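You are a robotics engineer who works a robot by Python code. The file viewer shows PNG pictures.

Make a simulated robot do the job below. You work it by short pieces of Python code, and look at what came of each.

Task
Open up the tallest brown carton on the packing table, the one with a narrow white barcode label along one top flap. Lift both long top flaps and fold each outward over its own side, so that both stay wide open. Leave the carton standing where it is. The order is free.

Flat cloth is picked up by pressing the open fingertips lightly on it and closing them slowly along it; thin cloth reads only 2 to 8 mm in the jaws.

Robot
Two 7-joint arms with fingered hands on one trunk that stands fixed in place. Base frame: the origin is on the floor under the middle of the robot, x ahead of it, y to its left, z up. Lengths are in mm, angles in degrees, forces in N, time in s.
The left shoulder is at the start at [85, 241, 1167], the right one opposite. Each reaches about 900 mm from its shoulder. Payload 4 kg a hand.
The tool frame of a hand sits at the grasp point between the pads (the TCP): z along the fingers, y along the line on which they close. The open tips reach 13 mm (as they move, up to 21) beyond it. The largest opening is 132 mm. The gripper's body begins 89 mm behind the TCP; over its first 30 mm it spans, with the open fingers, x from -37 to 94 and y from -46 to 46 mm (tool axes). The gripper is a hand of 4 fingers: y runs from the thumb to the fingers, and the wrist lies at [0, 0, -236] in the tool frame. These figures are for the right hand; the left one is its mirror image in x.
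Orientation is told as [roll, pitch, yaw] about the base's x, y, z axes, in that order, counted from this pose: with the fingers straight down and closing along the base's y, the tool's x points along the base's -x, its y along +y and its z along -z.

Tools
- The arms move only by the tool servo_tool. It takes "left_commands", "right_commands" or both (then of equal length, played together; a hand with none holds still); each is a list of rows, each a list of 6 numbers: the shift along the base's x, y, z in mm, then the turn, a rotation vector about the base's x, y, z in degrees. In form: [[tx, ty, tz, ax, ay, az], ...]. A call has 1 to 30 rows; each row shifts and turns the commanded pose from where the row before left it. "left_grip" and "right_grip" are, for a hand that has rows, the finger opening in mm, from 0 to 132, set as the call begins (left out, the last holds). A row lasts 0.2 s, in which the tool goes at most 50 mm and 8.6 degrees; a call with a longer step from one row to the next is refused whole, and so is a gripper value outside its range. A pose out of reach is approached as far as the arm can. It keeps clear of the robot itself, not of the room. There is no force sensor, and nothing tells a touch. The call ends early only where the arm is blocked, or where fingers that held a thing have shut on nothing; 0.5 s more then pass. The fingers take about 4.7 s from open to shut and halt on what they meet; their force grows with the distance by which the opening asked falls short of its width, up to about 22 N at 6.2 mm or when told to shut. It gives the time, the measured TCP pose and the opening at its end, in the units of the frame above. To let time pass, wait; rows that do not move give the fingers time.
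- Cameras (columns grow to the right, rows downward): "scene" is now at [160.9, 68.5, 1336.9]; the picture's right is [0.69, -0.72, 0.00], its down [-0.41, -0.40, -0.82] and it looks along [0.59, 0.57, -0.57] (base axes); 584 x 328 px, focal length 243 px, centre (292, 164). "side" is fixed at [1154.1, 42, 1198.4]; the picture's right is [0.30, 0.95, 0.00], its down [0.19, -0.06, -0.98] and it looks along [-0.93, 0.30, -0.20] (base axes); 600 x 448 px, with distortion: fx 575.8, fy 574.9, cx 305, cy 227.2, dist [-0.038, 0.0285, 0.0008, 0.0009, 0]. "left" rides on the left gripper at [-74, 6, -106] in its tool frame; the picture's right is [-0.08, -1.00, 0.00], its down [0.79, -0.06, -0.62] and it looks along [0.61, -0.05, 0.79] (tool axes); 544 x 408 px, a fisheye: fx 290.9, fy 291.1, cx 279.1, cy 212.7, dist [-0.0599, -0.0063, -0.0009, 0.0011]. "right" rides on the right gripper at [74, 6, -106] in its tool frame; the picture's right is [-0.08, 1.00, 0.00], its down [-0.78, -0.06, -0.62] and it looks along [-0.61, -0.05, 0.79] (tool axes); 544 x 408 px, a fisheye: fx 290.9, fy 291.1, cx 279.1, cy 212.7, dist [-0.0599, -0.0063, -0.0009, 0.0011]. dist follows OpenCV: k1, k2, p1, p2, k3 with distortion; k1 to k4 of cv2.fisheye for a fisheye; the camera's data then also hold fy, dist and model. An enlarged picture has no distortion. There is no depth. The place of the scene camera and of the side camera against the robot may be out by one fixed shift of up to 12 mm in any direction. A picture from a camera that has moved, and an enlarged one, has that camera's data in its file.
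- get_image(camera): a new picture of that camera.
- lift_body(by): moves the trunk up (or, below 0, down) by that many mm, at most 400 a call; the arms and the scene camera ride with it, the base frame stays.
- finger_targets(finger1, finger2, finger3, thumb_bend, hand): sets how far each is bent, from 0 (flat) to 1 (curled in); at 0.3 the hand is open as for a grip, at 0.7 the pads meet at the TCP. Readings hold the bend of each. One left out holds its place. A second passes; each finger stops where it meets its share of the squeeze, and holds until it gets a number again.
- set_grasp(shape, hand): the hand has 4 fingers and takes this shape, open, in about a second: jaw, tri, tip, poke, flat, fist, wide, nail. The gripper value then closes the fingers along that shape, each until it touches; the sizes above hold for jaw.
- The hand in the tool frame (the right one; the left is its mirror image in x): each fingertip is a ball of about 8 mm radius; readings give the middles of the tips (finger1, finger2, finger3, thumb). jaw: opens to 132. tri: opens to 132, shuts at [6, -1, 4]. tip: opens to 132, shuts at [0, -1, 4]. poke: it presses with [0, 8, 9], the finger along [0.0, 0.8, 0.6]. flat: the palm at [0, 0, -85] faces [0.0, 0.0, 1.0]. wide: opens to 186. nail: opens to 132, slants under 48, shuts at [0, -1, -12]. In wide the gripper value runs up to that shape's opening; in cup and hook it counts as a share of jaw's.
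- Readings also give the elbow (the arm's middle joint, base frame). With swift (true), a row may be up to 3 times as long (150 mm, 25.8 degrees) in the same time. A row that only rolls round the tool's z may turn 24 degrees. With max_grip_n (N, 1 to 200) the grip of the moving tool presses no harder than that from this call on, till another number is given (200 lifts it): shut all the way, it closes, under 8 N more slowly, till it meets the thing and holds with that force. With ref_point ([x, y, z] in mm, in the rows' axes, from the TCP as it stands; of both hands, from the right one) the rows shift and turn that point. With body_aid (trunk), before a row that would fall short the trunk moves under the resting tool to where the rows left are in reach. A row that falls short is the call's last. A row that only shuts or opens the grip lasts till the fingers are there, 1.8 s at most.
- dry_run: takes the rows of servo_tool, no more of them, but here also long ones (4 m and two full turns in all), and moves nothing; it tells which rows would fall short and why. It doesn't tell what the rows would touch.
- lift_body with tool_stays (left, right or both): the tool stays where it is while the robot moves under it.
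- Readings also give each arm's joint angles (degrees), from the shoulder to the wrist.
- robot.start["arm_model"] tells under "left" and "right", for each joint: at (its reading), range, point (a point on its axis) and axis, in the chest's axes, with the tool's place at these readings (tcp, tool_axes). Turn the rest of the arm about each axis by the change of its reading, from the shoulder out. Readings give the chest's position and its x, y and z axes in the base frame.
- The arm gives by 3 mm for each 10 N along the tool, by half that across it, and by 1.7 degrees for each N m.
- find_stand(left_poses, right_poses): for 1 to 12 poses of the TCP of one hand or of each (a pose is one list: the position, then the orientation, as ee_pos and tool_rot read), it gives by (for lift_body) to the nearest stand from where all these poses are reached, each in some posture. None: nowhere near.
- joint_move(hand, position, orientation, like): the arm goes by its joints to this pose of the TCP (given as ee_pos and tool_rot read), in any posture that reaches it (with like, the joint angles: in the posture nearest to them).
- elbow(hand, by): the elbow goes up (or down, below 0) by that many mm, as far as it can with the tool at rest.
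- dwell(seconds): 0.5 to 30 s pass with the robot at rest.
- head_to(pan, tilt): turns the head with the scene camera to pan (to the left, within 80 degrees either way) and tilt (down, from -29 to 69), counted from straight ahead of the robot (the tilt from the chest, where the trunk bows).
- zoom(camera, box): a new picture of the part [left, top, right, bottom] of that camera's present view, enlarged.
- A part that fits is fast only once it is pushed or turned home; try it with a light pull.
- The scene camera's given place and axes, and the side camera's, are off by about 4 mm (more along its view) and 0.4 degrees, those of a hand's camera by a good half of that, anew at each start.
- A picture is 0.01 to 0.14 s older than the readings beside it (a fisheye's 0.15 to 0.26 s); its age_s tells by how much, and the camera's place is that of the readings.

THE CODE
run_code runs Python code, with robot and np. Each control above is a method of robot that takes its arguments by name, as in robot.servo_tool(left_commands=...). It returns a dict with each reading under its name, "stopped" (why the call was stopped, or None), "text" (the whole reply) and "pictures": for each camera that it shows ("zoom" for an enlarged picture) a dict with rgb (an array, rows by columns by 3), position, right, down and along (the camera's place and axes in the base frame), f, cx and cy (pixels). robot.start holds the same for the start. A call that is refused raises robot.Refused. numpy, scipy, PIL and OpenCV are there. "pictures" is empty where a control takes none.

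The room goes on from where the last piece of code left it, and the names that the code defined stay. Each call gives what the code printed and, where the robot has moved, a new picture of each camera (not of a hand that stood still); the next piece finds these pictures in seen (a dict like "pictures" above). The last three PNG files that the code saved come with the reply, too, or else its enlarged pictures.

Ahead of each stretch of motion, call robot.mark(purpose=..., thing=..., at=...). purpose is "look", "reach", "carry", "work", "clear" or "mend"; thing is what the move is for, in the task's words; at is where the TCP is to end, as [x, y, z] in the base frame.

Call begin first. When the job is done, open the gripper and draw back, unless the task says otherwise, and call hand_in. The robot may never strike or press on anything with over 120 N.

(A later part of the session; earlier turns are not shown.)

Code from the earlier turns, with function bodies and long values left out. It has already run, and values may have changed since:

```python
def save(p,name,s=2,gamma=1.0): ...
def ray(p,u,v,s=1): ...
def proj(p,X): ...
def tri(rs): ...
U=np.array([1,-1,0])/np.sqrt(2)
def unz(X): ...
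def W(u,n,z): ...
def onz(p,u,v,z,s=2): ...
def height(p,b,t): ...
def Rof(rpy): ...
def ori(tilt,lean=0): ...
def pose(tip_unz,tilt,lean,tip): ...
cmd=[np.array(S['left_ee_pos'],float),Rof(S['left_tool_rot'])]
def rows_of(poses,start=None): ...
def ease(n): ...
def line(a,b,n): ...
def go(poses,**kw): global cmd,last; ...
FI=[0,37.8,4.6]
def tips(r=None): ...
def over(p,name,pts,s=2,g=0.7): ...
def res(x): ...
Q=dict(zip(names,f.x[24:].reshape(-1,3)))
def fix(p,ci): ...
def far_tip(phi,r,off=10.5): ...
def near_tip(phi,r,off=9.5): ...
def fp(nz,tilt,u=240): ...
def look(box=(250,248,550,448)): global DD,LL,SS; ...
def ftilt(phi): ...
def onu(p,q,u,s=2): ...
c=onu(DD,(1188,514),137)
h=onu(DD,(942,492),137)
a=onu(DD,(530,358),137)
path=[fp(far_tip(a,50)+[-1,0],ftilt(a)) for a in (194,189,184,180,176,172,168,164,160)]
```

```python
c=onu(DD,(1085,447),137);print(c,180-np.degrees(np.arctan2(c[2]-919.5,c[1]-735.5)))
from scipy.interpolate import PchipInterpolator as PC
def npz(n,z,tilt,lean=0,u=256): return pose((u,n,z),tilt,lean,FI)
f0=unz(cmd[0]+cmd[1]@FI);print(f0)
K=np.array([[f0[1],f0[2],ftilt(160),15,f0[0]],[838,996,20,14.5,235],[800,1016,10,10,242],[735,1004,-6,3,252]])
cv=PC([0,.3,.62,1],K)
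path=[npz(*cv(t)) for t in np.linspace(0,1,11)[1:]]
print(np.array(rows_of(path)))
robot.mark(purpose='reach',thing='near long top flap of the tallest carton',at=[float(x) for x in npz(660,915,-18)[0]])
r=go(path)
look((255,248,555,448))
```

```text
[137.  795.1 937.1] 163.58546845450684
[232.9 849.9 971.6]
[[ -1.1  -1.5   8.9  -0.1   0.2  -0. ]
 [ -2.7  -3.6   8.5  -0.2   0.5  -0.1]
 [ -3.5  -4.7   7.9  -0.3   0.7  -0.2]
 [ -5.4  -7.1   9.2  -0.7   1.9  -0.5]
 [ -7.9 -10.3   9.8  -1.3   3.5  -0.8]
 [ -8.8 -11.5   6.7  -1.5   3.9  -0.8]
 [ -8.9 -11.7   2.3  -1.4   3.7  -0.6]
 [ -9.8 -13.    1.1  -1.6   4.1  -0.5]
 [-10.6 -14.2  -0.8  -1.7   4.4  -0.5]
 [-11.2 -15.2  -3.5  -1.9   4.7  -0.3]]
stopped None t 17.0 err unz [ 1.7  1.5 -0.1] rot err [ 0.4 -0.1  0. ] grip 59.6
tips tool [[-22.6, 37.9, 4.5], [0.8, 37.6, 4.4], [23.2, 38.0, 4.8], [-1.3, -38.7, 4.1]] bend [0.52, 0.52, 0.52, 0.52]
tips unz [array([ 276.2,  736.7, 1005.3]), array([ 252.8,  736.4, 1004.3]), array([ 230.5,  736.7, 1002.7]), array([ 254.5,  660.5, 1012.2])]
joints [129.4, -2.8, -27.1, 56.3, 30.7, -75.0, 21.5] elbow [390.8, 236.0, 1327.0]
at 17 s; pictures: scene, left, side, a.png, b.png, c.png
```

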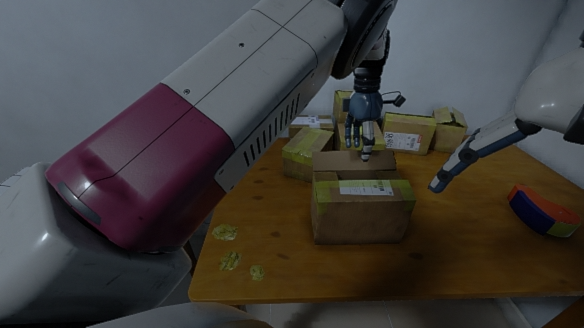

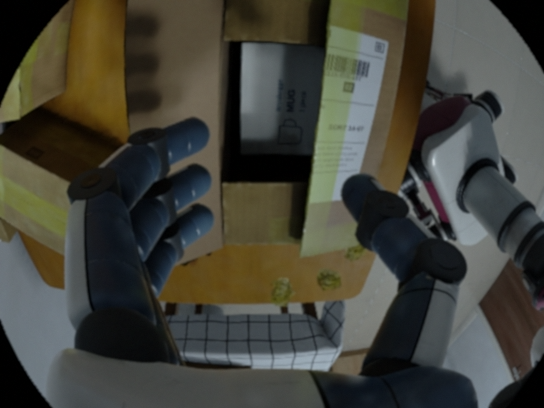

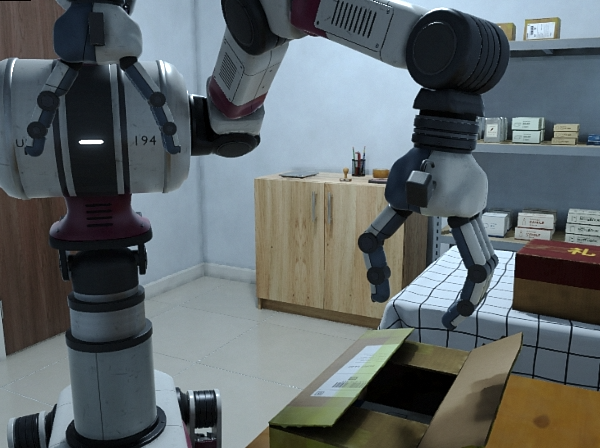

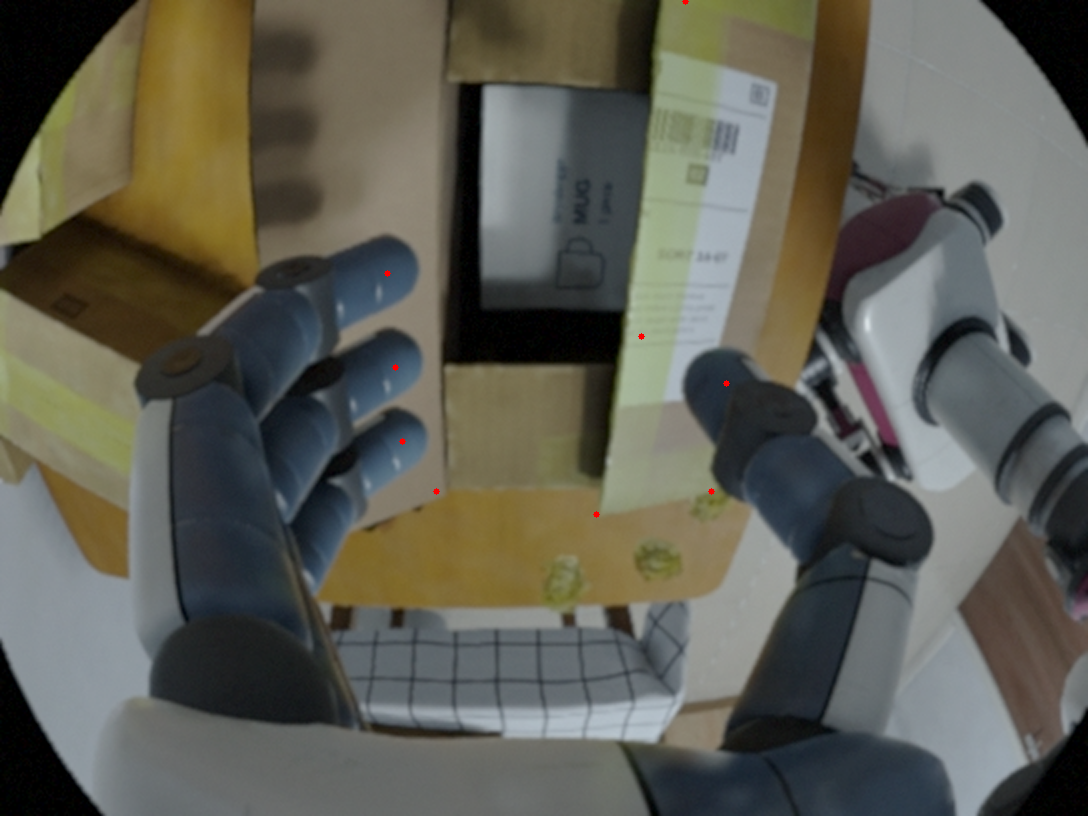

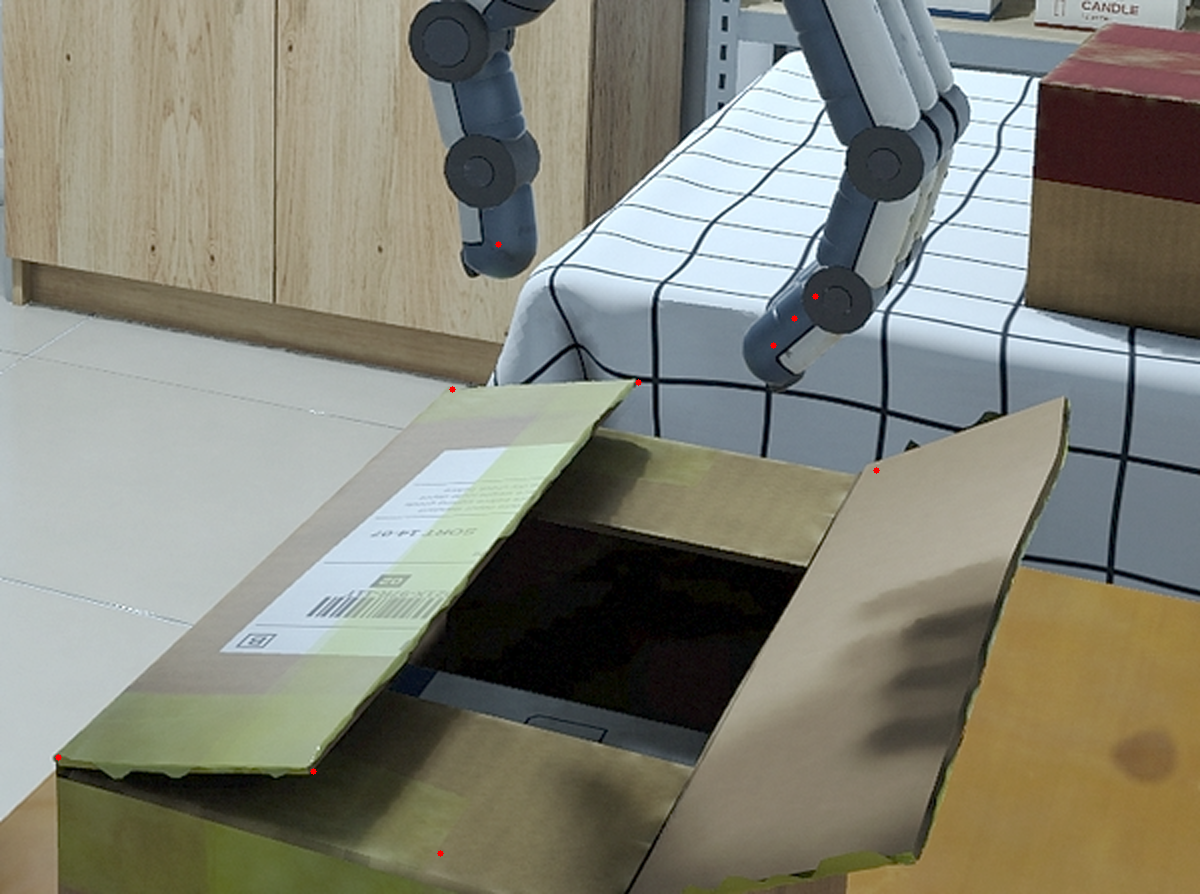

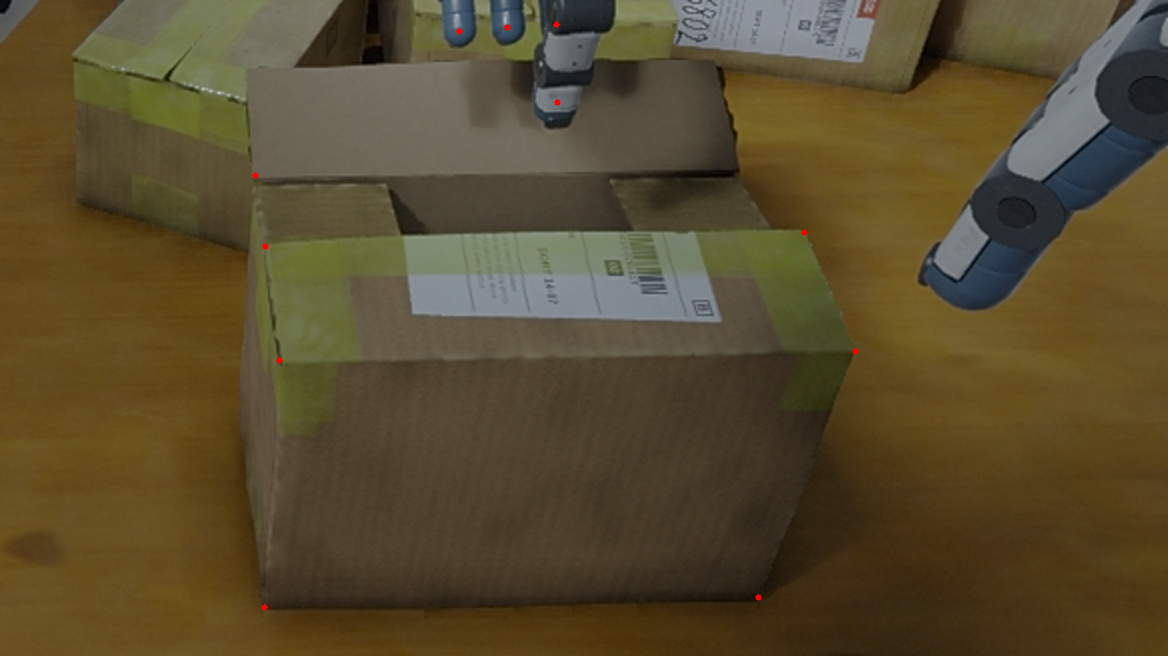

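```python
c=onu(DD,(1064,397),137);print(c,180-np.degrees(np.arctan2(c[2]-919.5,c[1]-735.5)))
def ntilt(a): return np.interp(a,[20,160],[-20,-4])
path=[npz(729,999,-8,2.3,253),npz(717,987,-11,1.5,254),npz(704,970,-14.5,.7,255),npz(694,952,-17.5),npz(686,936,-19.5),npz(679,923,-20),npz(671,917,-20),npz(663,916,-20),npz(658,919,-20)]
path+=[npz(*near_tip(a,51.5),ntilt(a)) for a in (19,27,35,43,51)]
print(robot.dry_run(left_commands=rows_of(path+[npz(*near_tip(a,50),ntilt(a)) for a in (70,90,110,130,145,160)]))['text'])
```

```text
[137.  788.5 950.9] 149.37694090186687
every row is in reach
left fingertips at the last pose, as now bent (base frame): [[595.0, 199.0, 945.0], [579.0, 216.0, 945.0], [563.0, 232.0, 945.0], [525.0, 161.0, 951.0]]
at 17 s; pictures: scene, side
```

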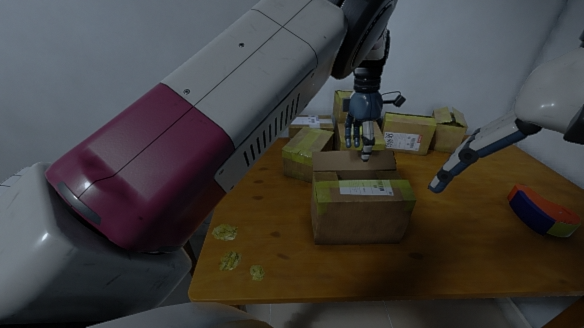

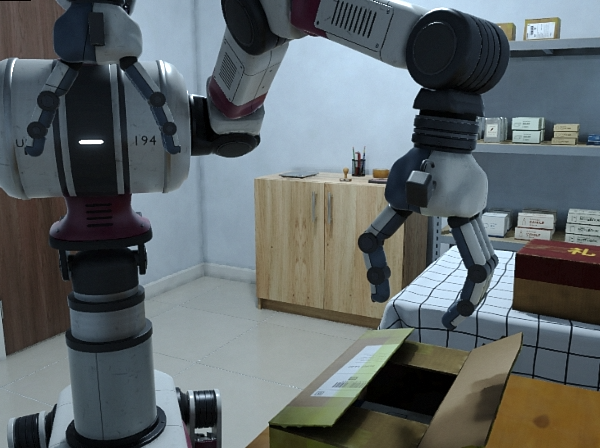

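```python
robot.mark(purpose='work',thing='near long top flap of the tallest carton',at=[float(x) for x in path[-1][0]])
r=go(path)
look((240,248,540,448))
```

```text
stopped None t 20.9 err unz [1.  1.1 1. ] rot err [0.2 0.2 0. ] grip 59.7
tips tool [[-22.6, 37.9, 4.5], [0.8, 37.6, 4.4], [23.2, 38.0, 4.8], [-1.3, -38.7, 4.1]] bend [0.52, 0.52, 0.52, 0.52]
tips unz [array([279.5, 646. , 953. ]), array([256.1, 645.7, 953.3]), array([233.7, 646. , 952.9]), array([258.3, 572.7, 975.3])]
joints [130.5, -7.9, -23.1, 68.5, 33.9, -75.6, 21.6] elbow [387.4, 206.6, 1328.4]
at 21 s; pictures: scene, left, side, a.png, b.png, c.png
```

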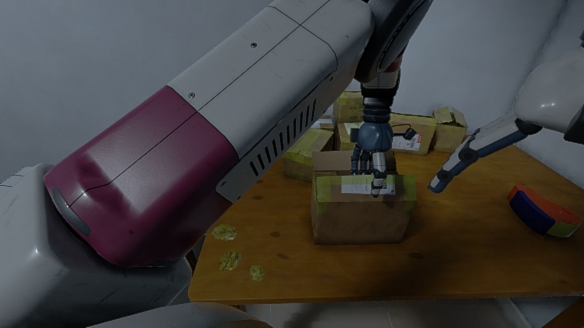

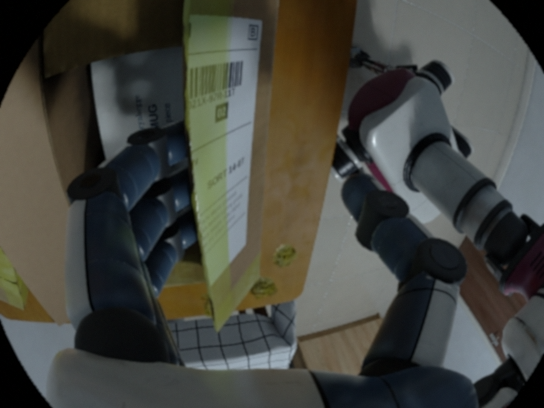

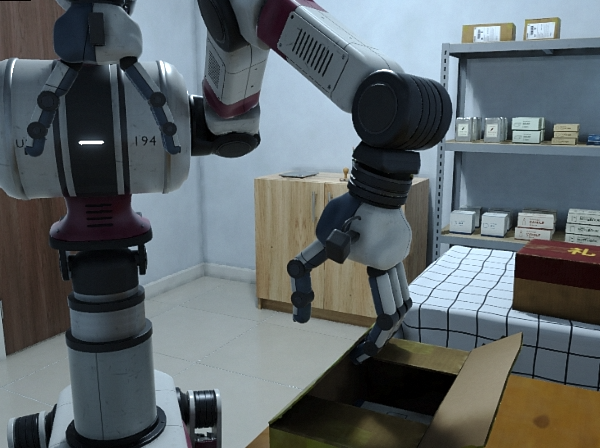

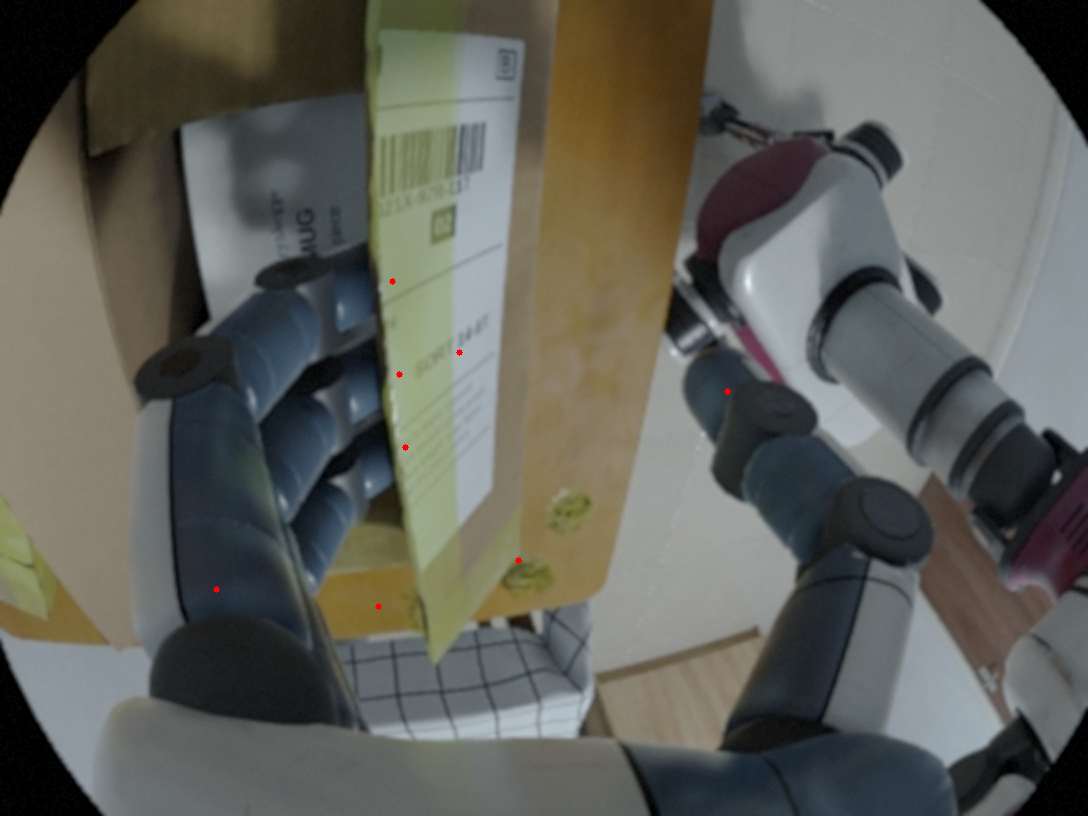

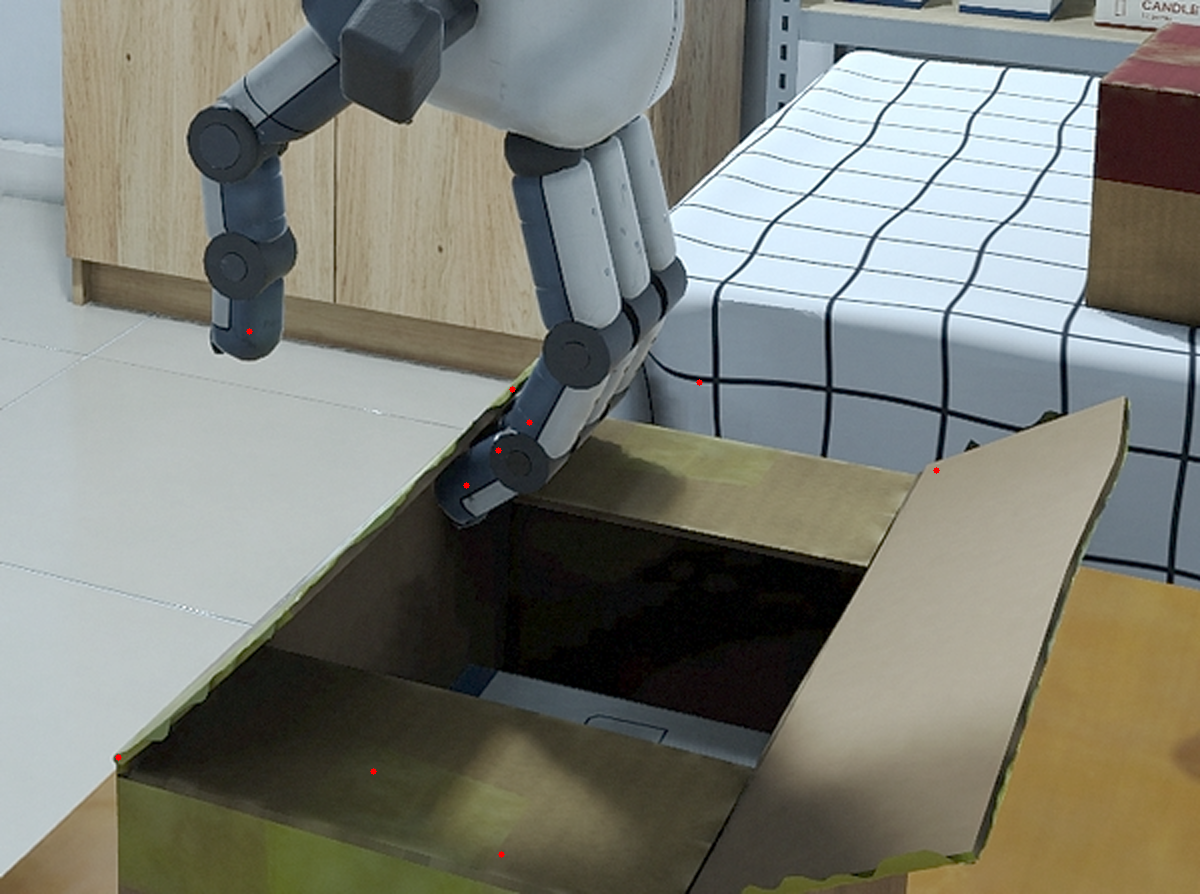

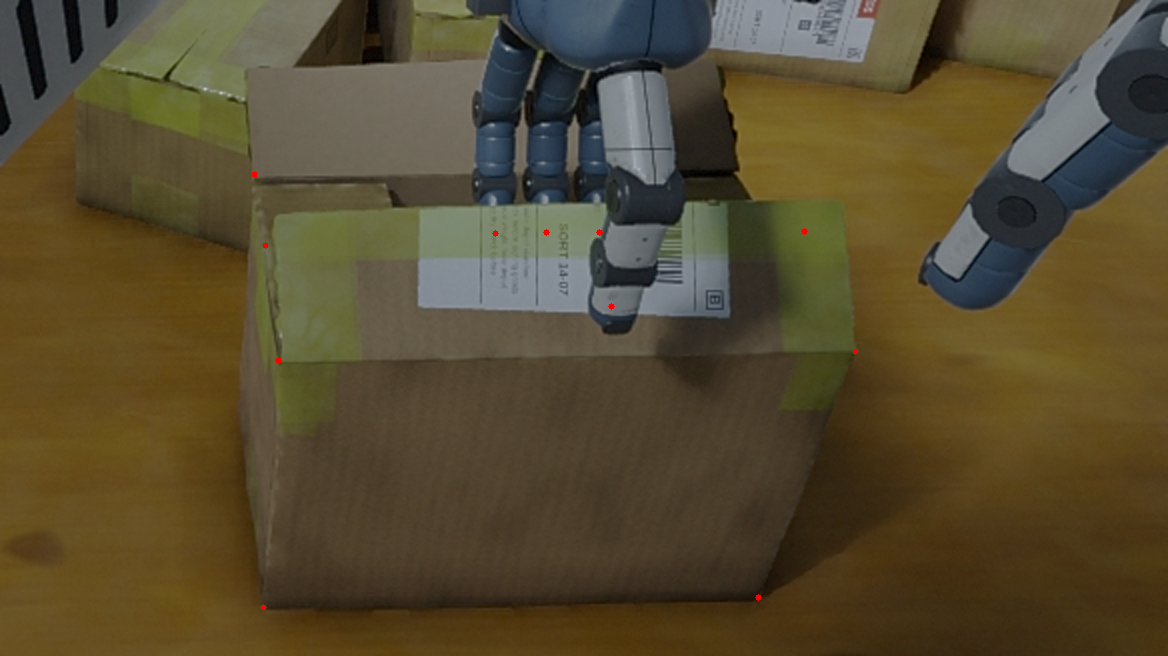

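```python
path=[npz(*near_tip(a,50),ntilt(a)) for a in (59,68,78,88,98,108,118,127,136,144,150,155,158)]
robot.mark(purpose='work',thing='near long top flap of the tallest carton',at=[float(x) for x in path[-1][0]])
r=go(path)
look((180,208,540,448))
```

```text
stopped None t 24.0 err unz [ 2.2 -0.4  1.4] rot err [-0.2  0.1  0.1] grip 59.8
tips tool [[-22.8, 38.7, 5.4], [0.8, 37.6, 4.4], [23.2, 38.0, 4.8], [-1.3, -38.7, 4.1]] bend [0.52, 0.52, 0.52, 0.52]
tips unz [array([280.9, 562.7, 946. ]), array([257.3, 561.6, 947. ]), array([234.9, 561.9, 946.6]), array([259.5, 485.6, 953.2])]
joints [146.4, -12.1, -5.3, 97.1, 22.1, -47.0, 32.9] elbow [328.7, 170.9, 1399.7]
at 24 s; pictures: scene, left, side, a.png, b.png, c.png
```

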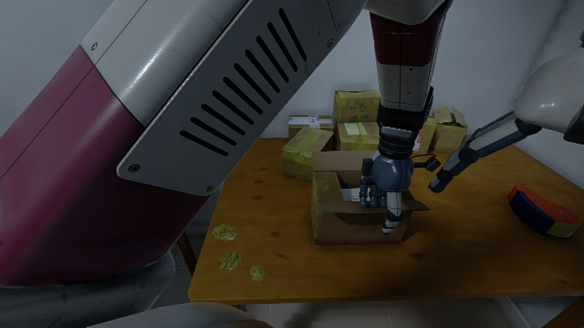

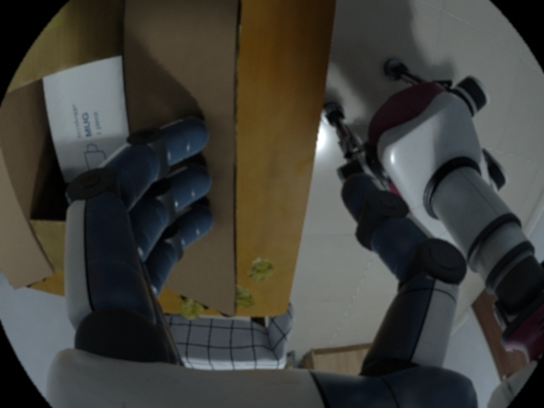

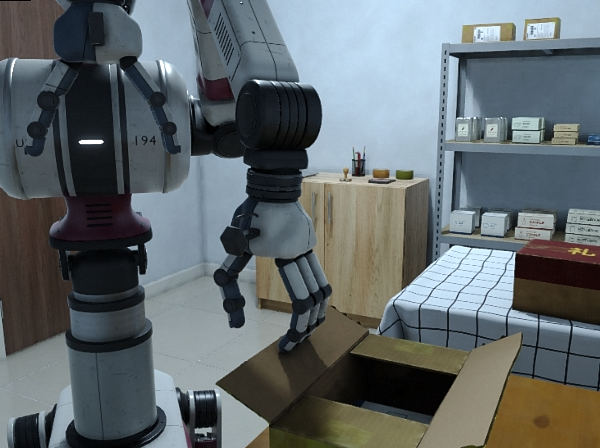

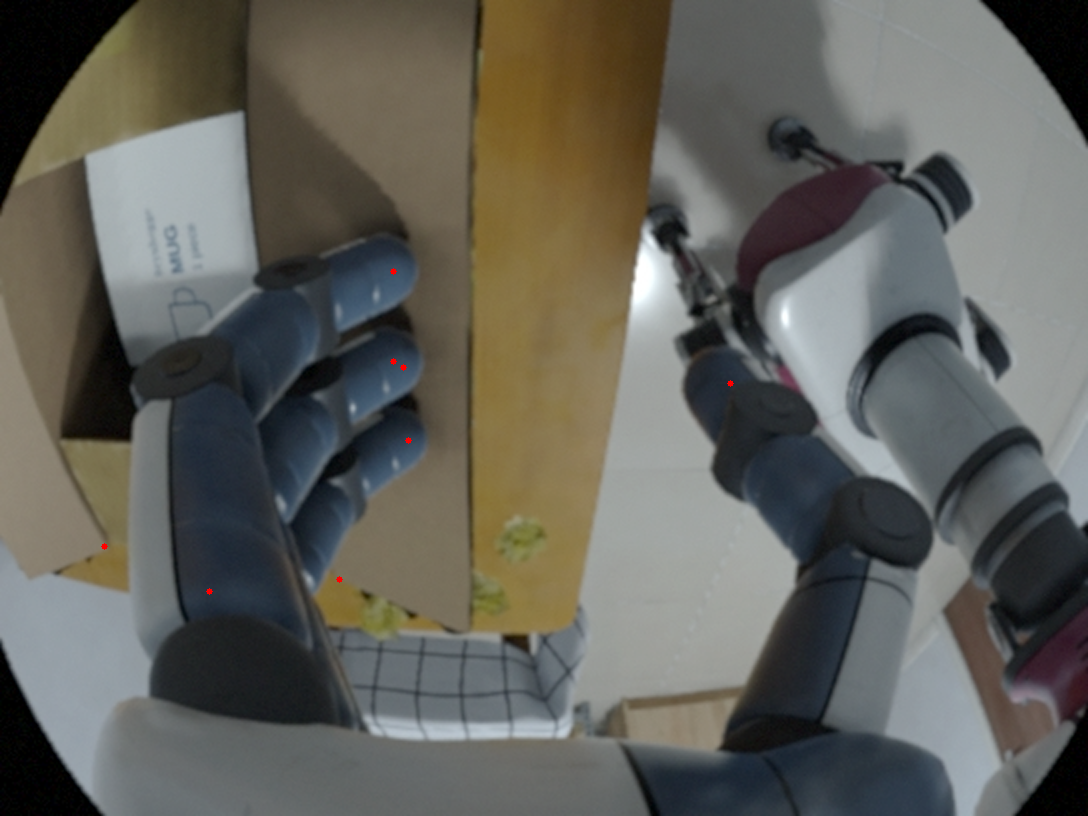

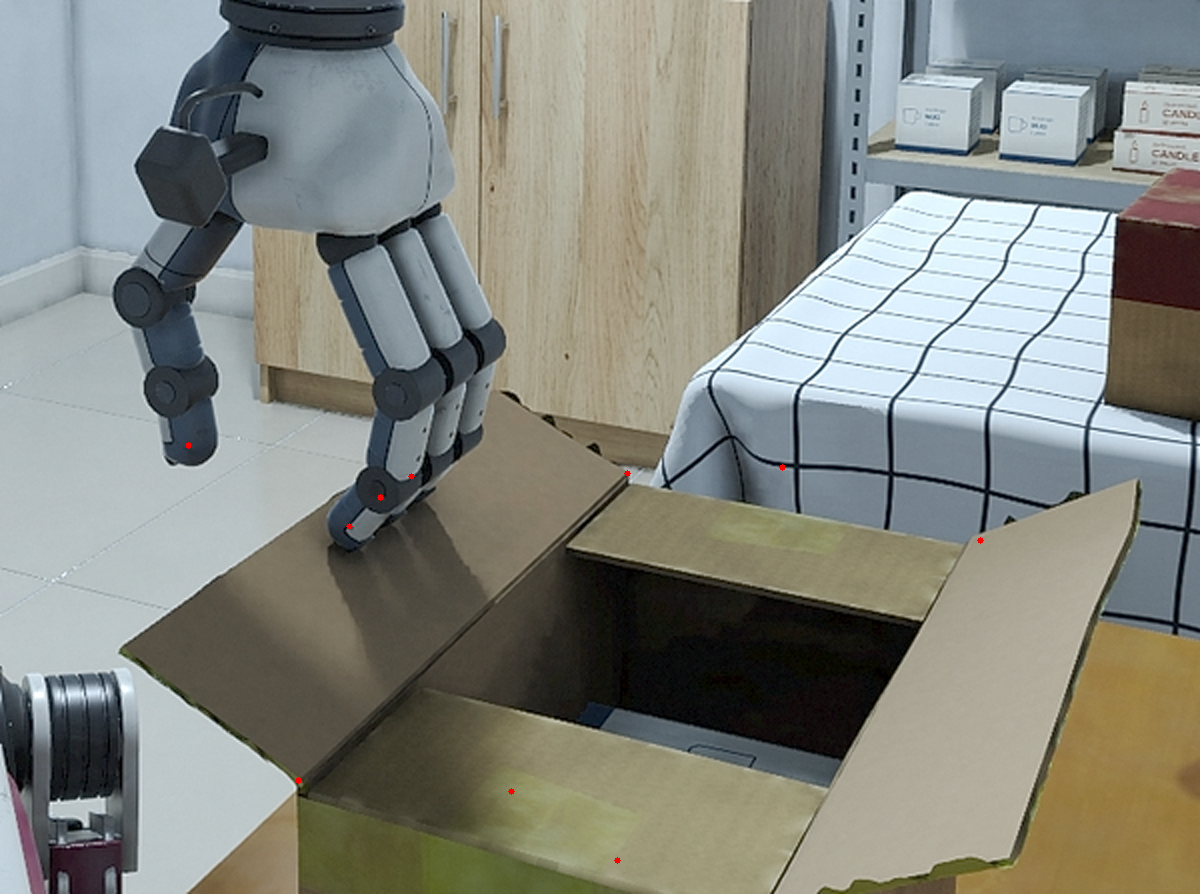

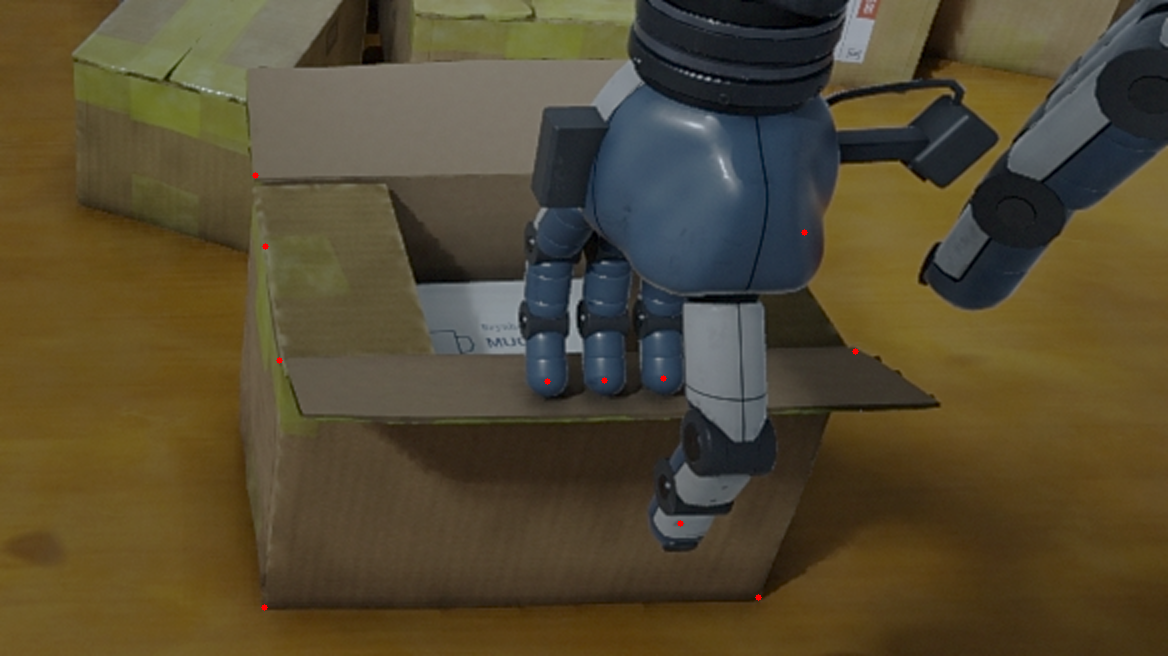

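```python
c,e=tri([ray(DD,120,651,2),ray(SS,938,404,2)]);c=unz(c);print(c,e,np.degrees(np.arctan2(c[2]-919.5,c[1]-605)))
c=onu(DD,(497,391),137);print(c,np.degrees(np.arctan2(c[2]-919.5,c[1]-605)))
c=onu(DD,(1136,480),137);print(c,180-np.degrees(np.arctan2(c[2]-919.5,c[1]-735.5)))
```

```text
[383.  546.1 945.1] [1.0, 1.0] 156.51277218166322
[137.  549.5 944.4] 155.80601831758528
[137.  788.2 950.7] 149.34007184769422
at 24 s; pictures: none, as the robot has not moved
```

```python
path=[npz(*near_tip(a,50),ntilt(a)) for a in (161,164)]
robot.mark(purpose='work',thing='near long top flap of the tallest carton',at=[float(x) for x in path[-1][0]])
r=go(path)
t0=unz(cmd[0])
K=np.array([[*t0,-4],[t0[0]-4,t0[1]+2,t0[2]+40,-3.3],[t0[0]-60,t0[1]+8,1050,-1.5],[80,540,1095,0]])
cv=PC([0,.17,.55,1],K)
path=[(W(*cv(t)[:3]),ori(cv(t)[3])) for t in ease(13)]
robot.mark(purpose='clear',thing='tallest carton',at=[float(x) for x in path[-1][0]])
r=go(path,left_grip=132)
look((180,208,540,448))
```

```text
stopped None t 24.8 err unz [0.8 0.2 0.8] rot err [ 0.  -0.1  0.1] grip 59.8
tips tool [[-23.5, 37.5, 5.0], [0.8, 37.6, 4.4], [23.2, 38.0, 4.8], [-1.3, -38.7, 4.1]] bend [0.52, 0.52, 0.52, 0.52]
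tips unz [array([280.3, 559.5, 941.4]), array([256. , 559.6, 942. ]), array([233.6, 560. , 941.5]), array([258.2, 483.5, 947.4])]
joints [146.4, -12.6, -5.0, 98.0, 22.4, -45.5, 33.0] elbow [328.2, 167.9, 1402.3]
stopped None t 29.7 err unz [1.  0.9 1.3] rot err [-0.1 -0.2  0. ] grip 131.1
tips tool [[-23.1, 73.4, 5.1], [0.1, 73.7, 4.8], [22.6, 73.8, 5.1], [0.3, -75.4, 2.9]] bend [0.3, 0.3, 0.3, 0.3]
tips unz [array([ 104.2,  614.3, 1091.4]), array([  81. ,  614.6, 1091.6]), array([  58.5,  614.7, 1091.2]), array([  80.7,  465.5, 1093.3])]
joints [147.8, 64.2, 59.5, 116.5, -65.2, -95.2, 92.7] elbow [206.7, 537.8, 1292.0]
at 30 s; pictures: scene, left, side, a.png, b.png, c.png
```

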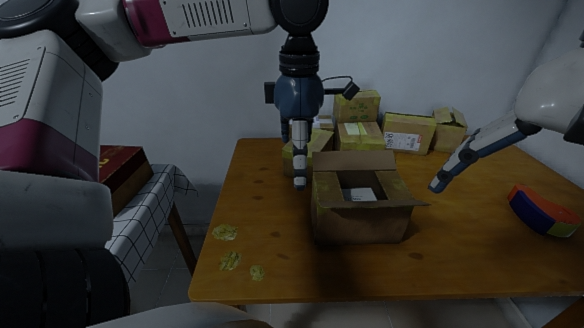

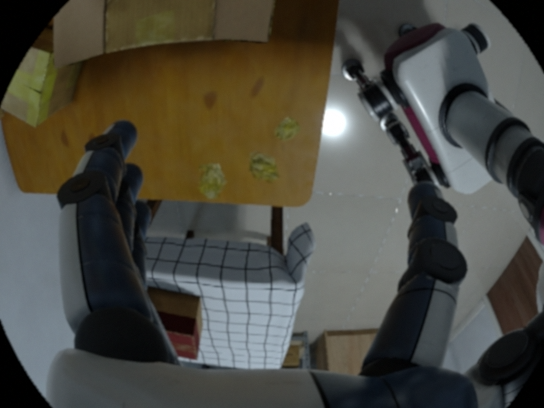

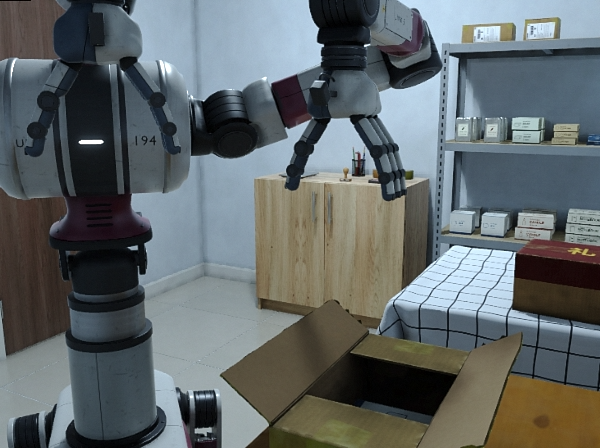

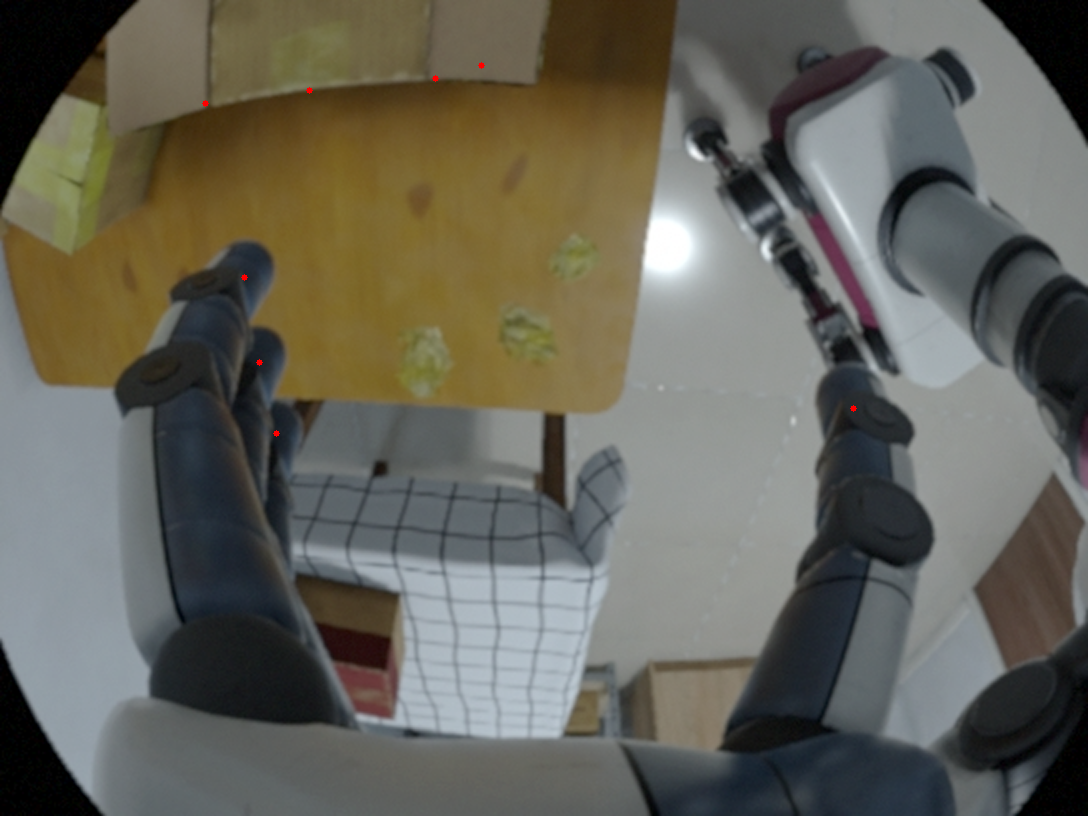

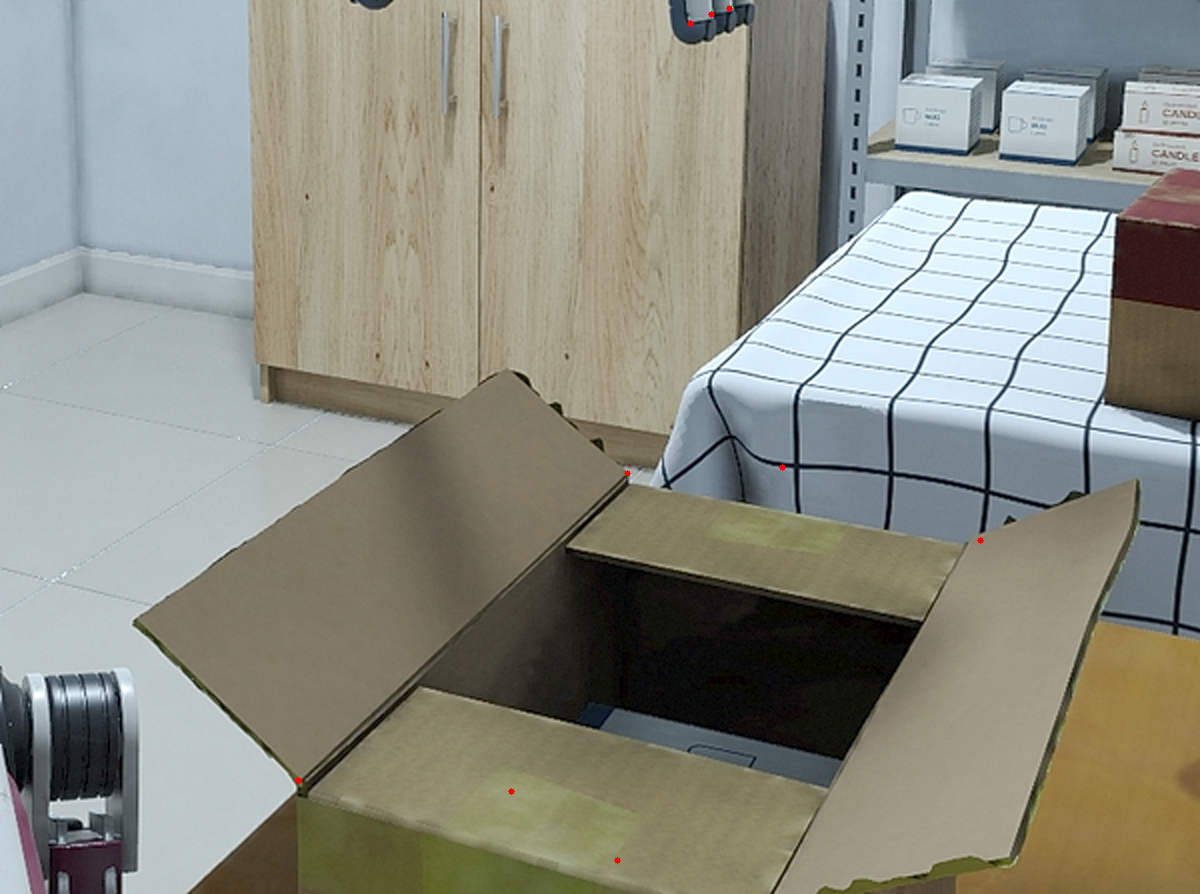

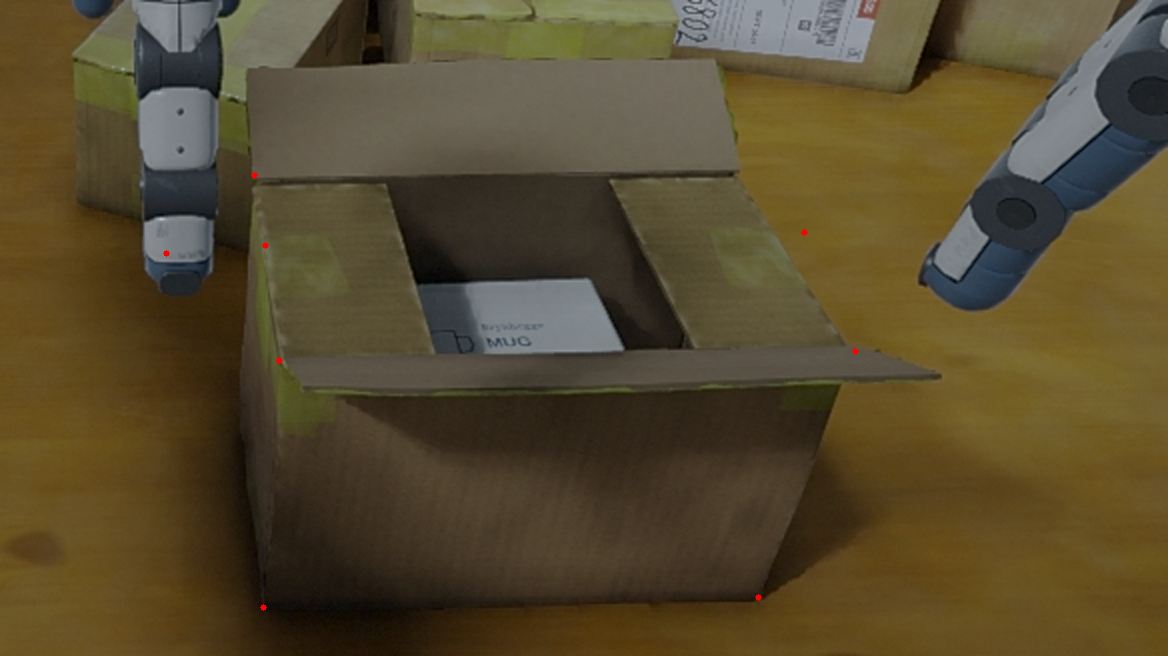

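```python
c,e=tri([ray(DD,134,622,2),ray(SS,940,375,2)]);c=unz(c);print('near',c,e,np.degrees(np.arctan2(c[2]-919.5,c[1]-605)))
c=onu(DD,(1136,480),137);print('far',c,180-np.degrees(np.arctan2(c[2]-919.5,c[1]-735.5)))
c,e=tri([ray(DD,299,781,2),ray(SS,853,351,2)]);print('corner shift',c-Q['A2'])
```

```text
near [383.  551.4 955.2] [1.0, 1.0] 146.34779812517985
far [137.  788.2 950.7] 149.34007184769422
corner shift [-0.2  0.5 -0.4]
at 30 s; pictures: none, as the robot has not moved
```

Request:
hand_in()

```text
Handed in.
```

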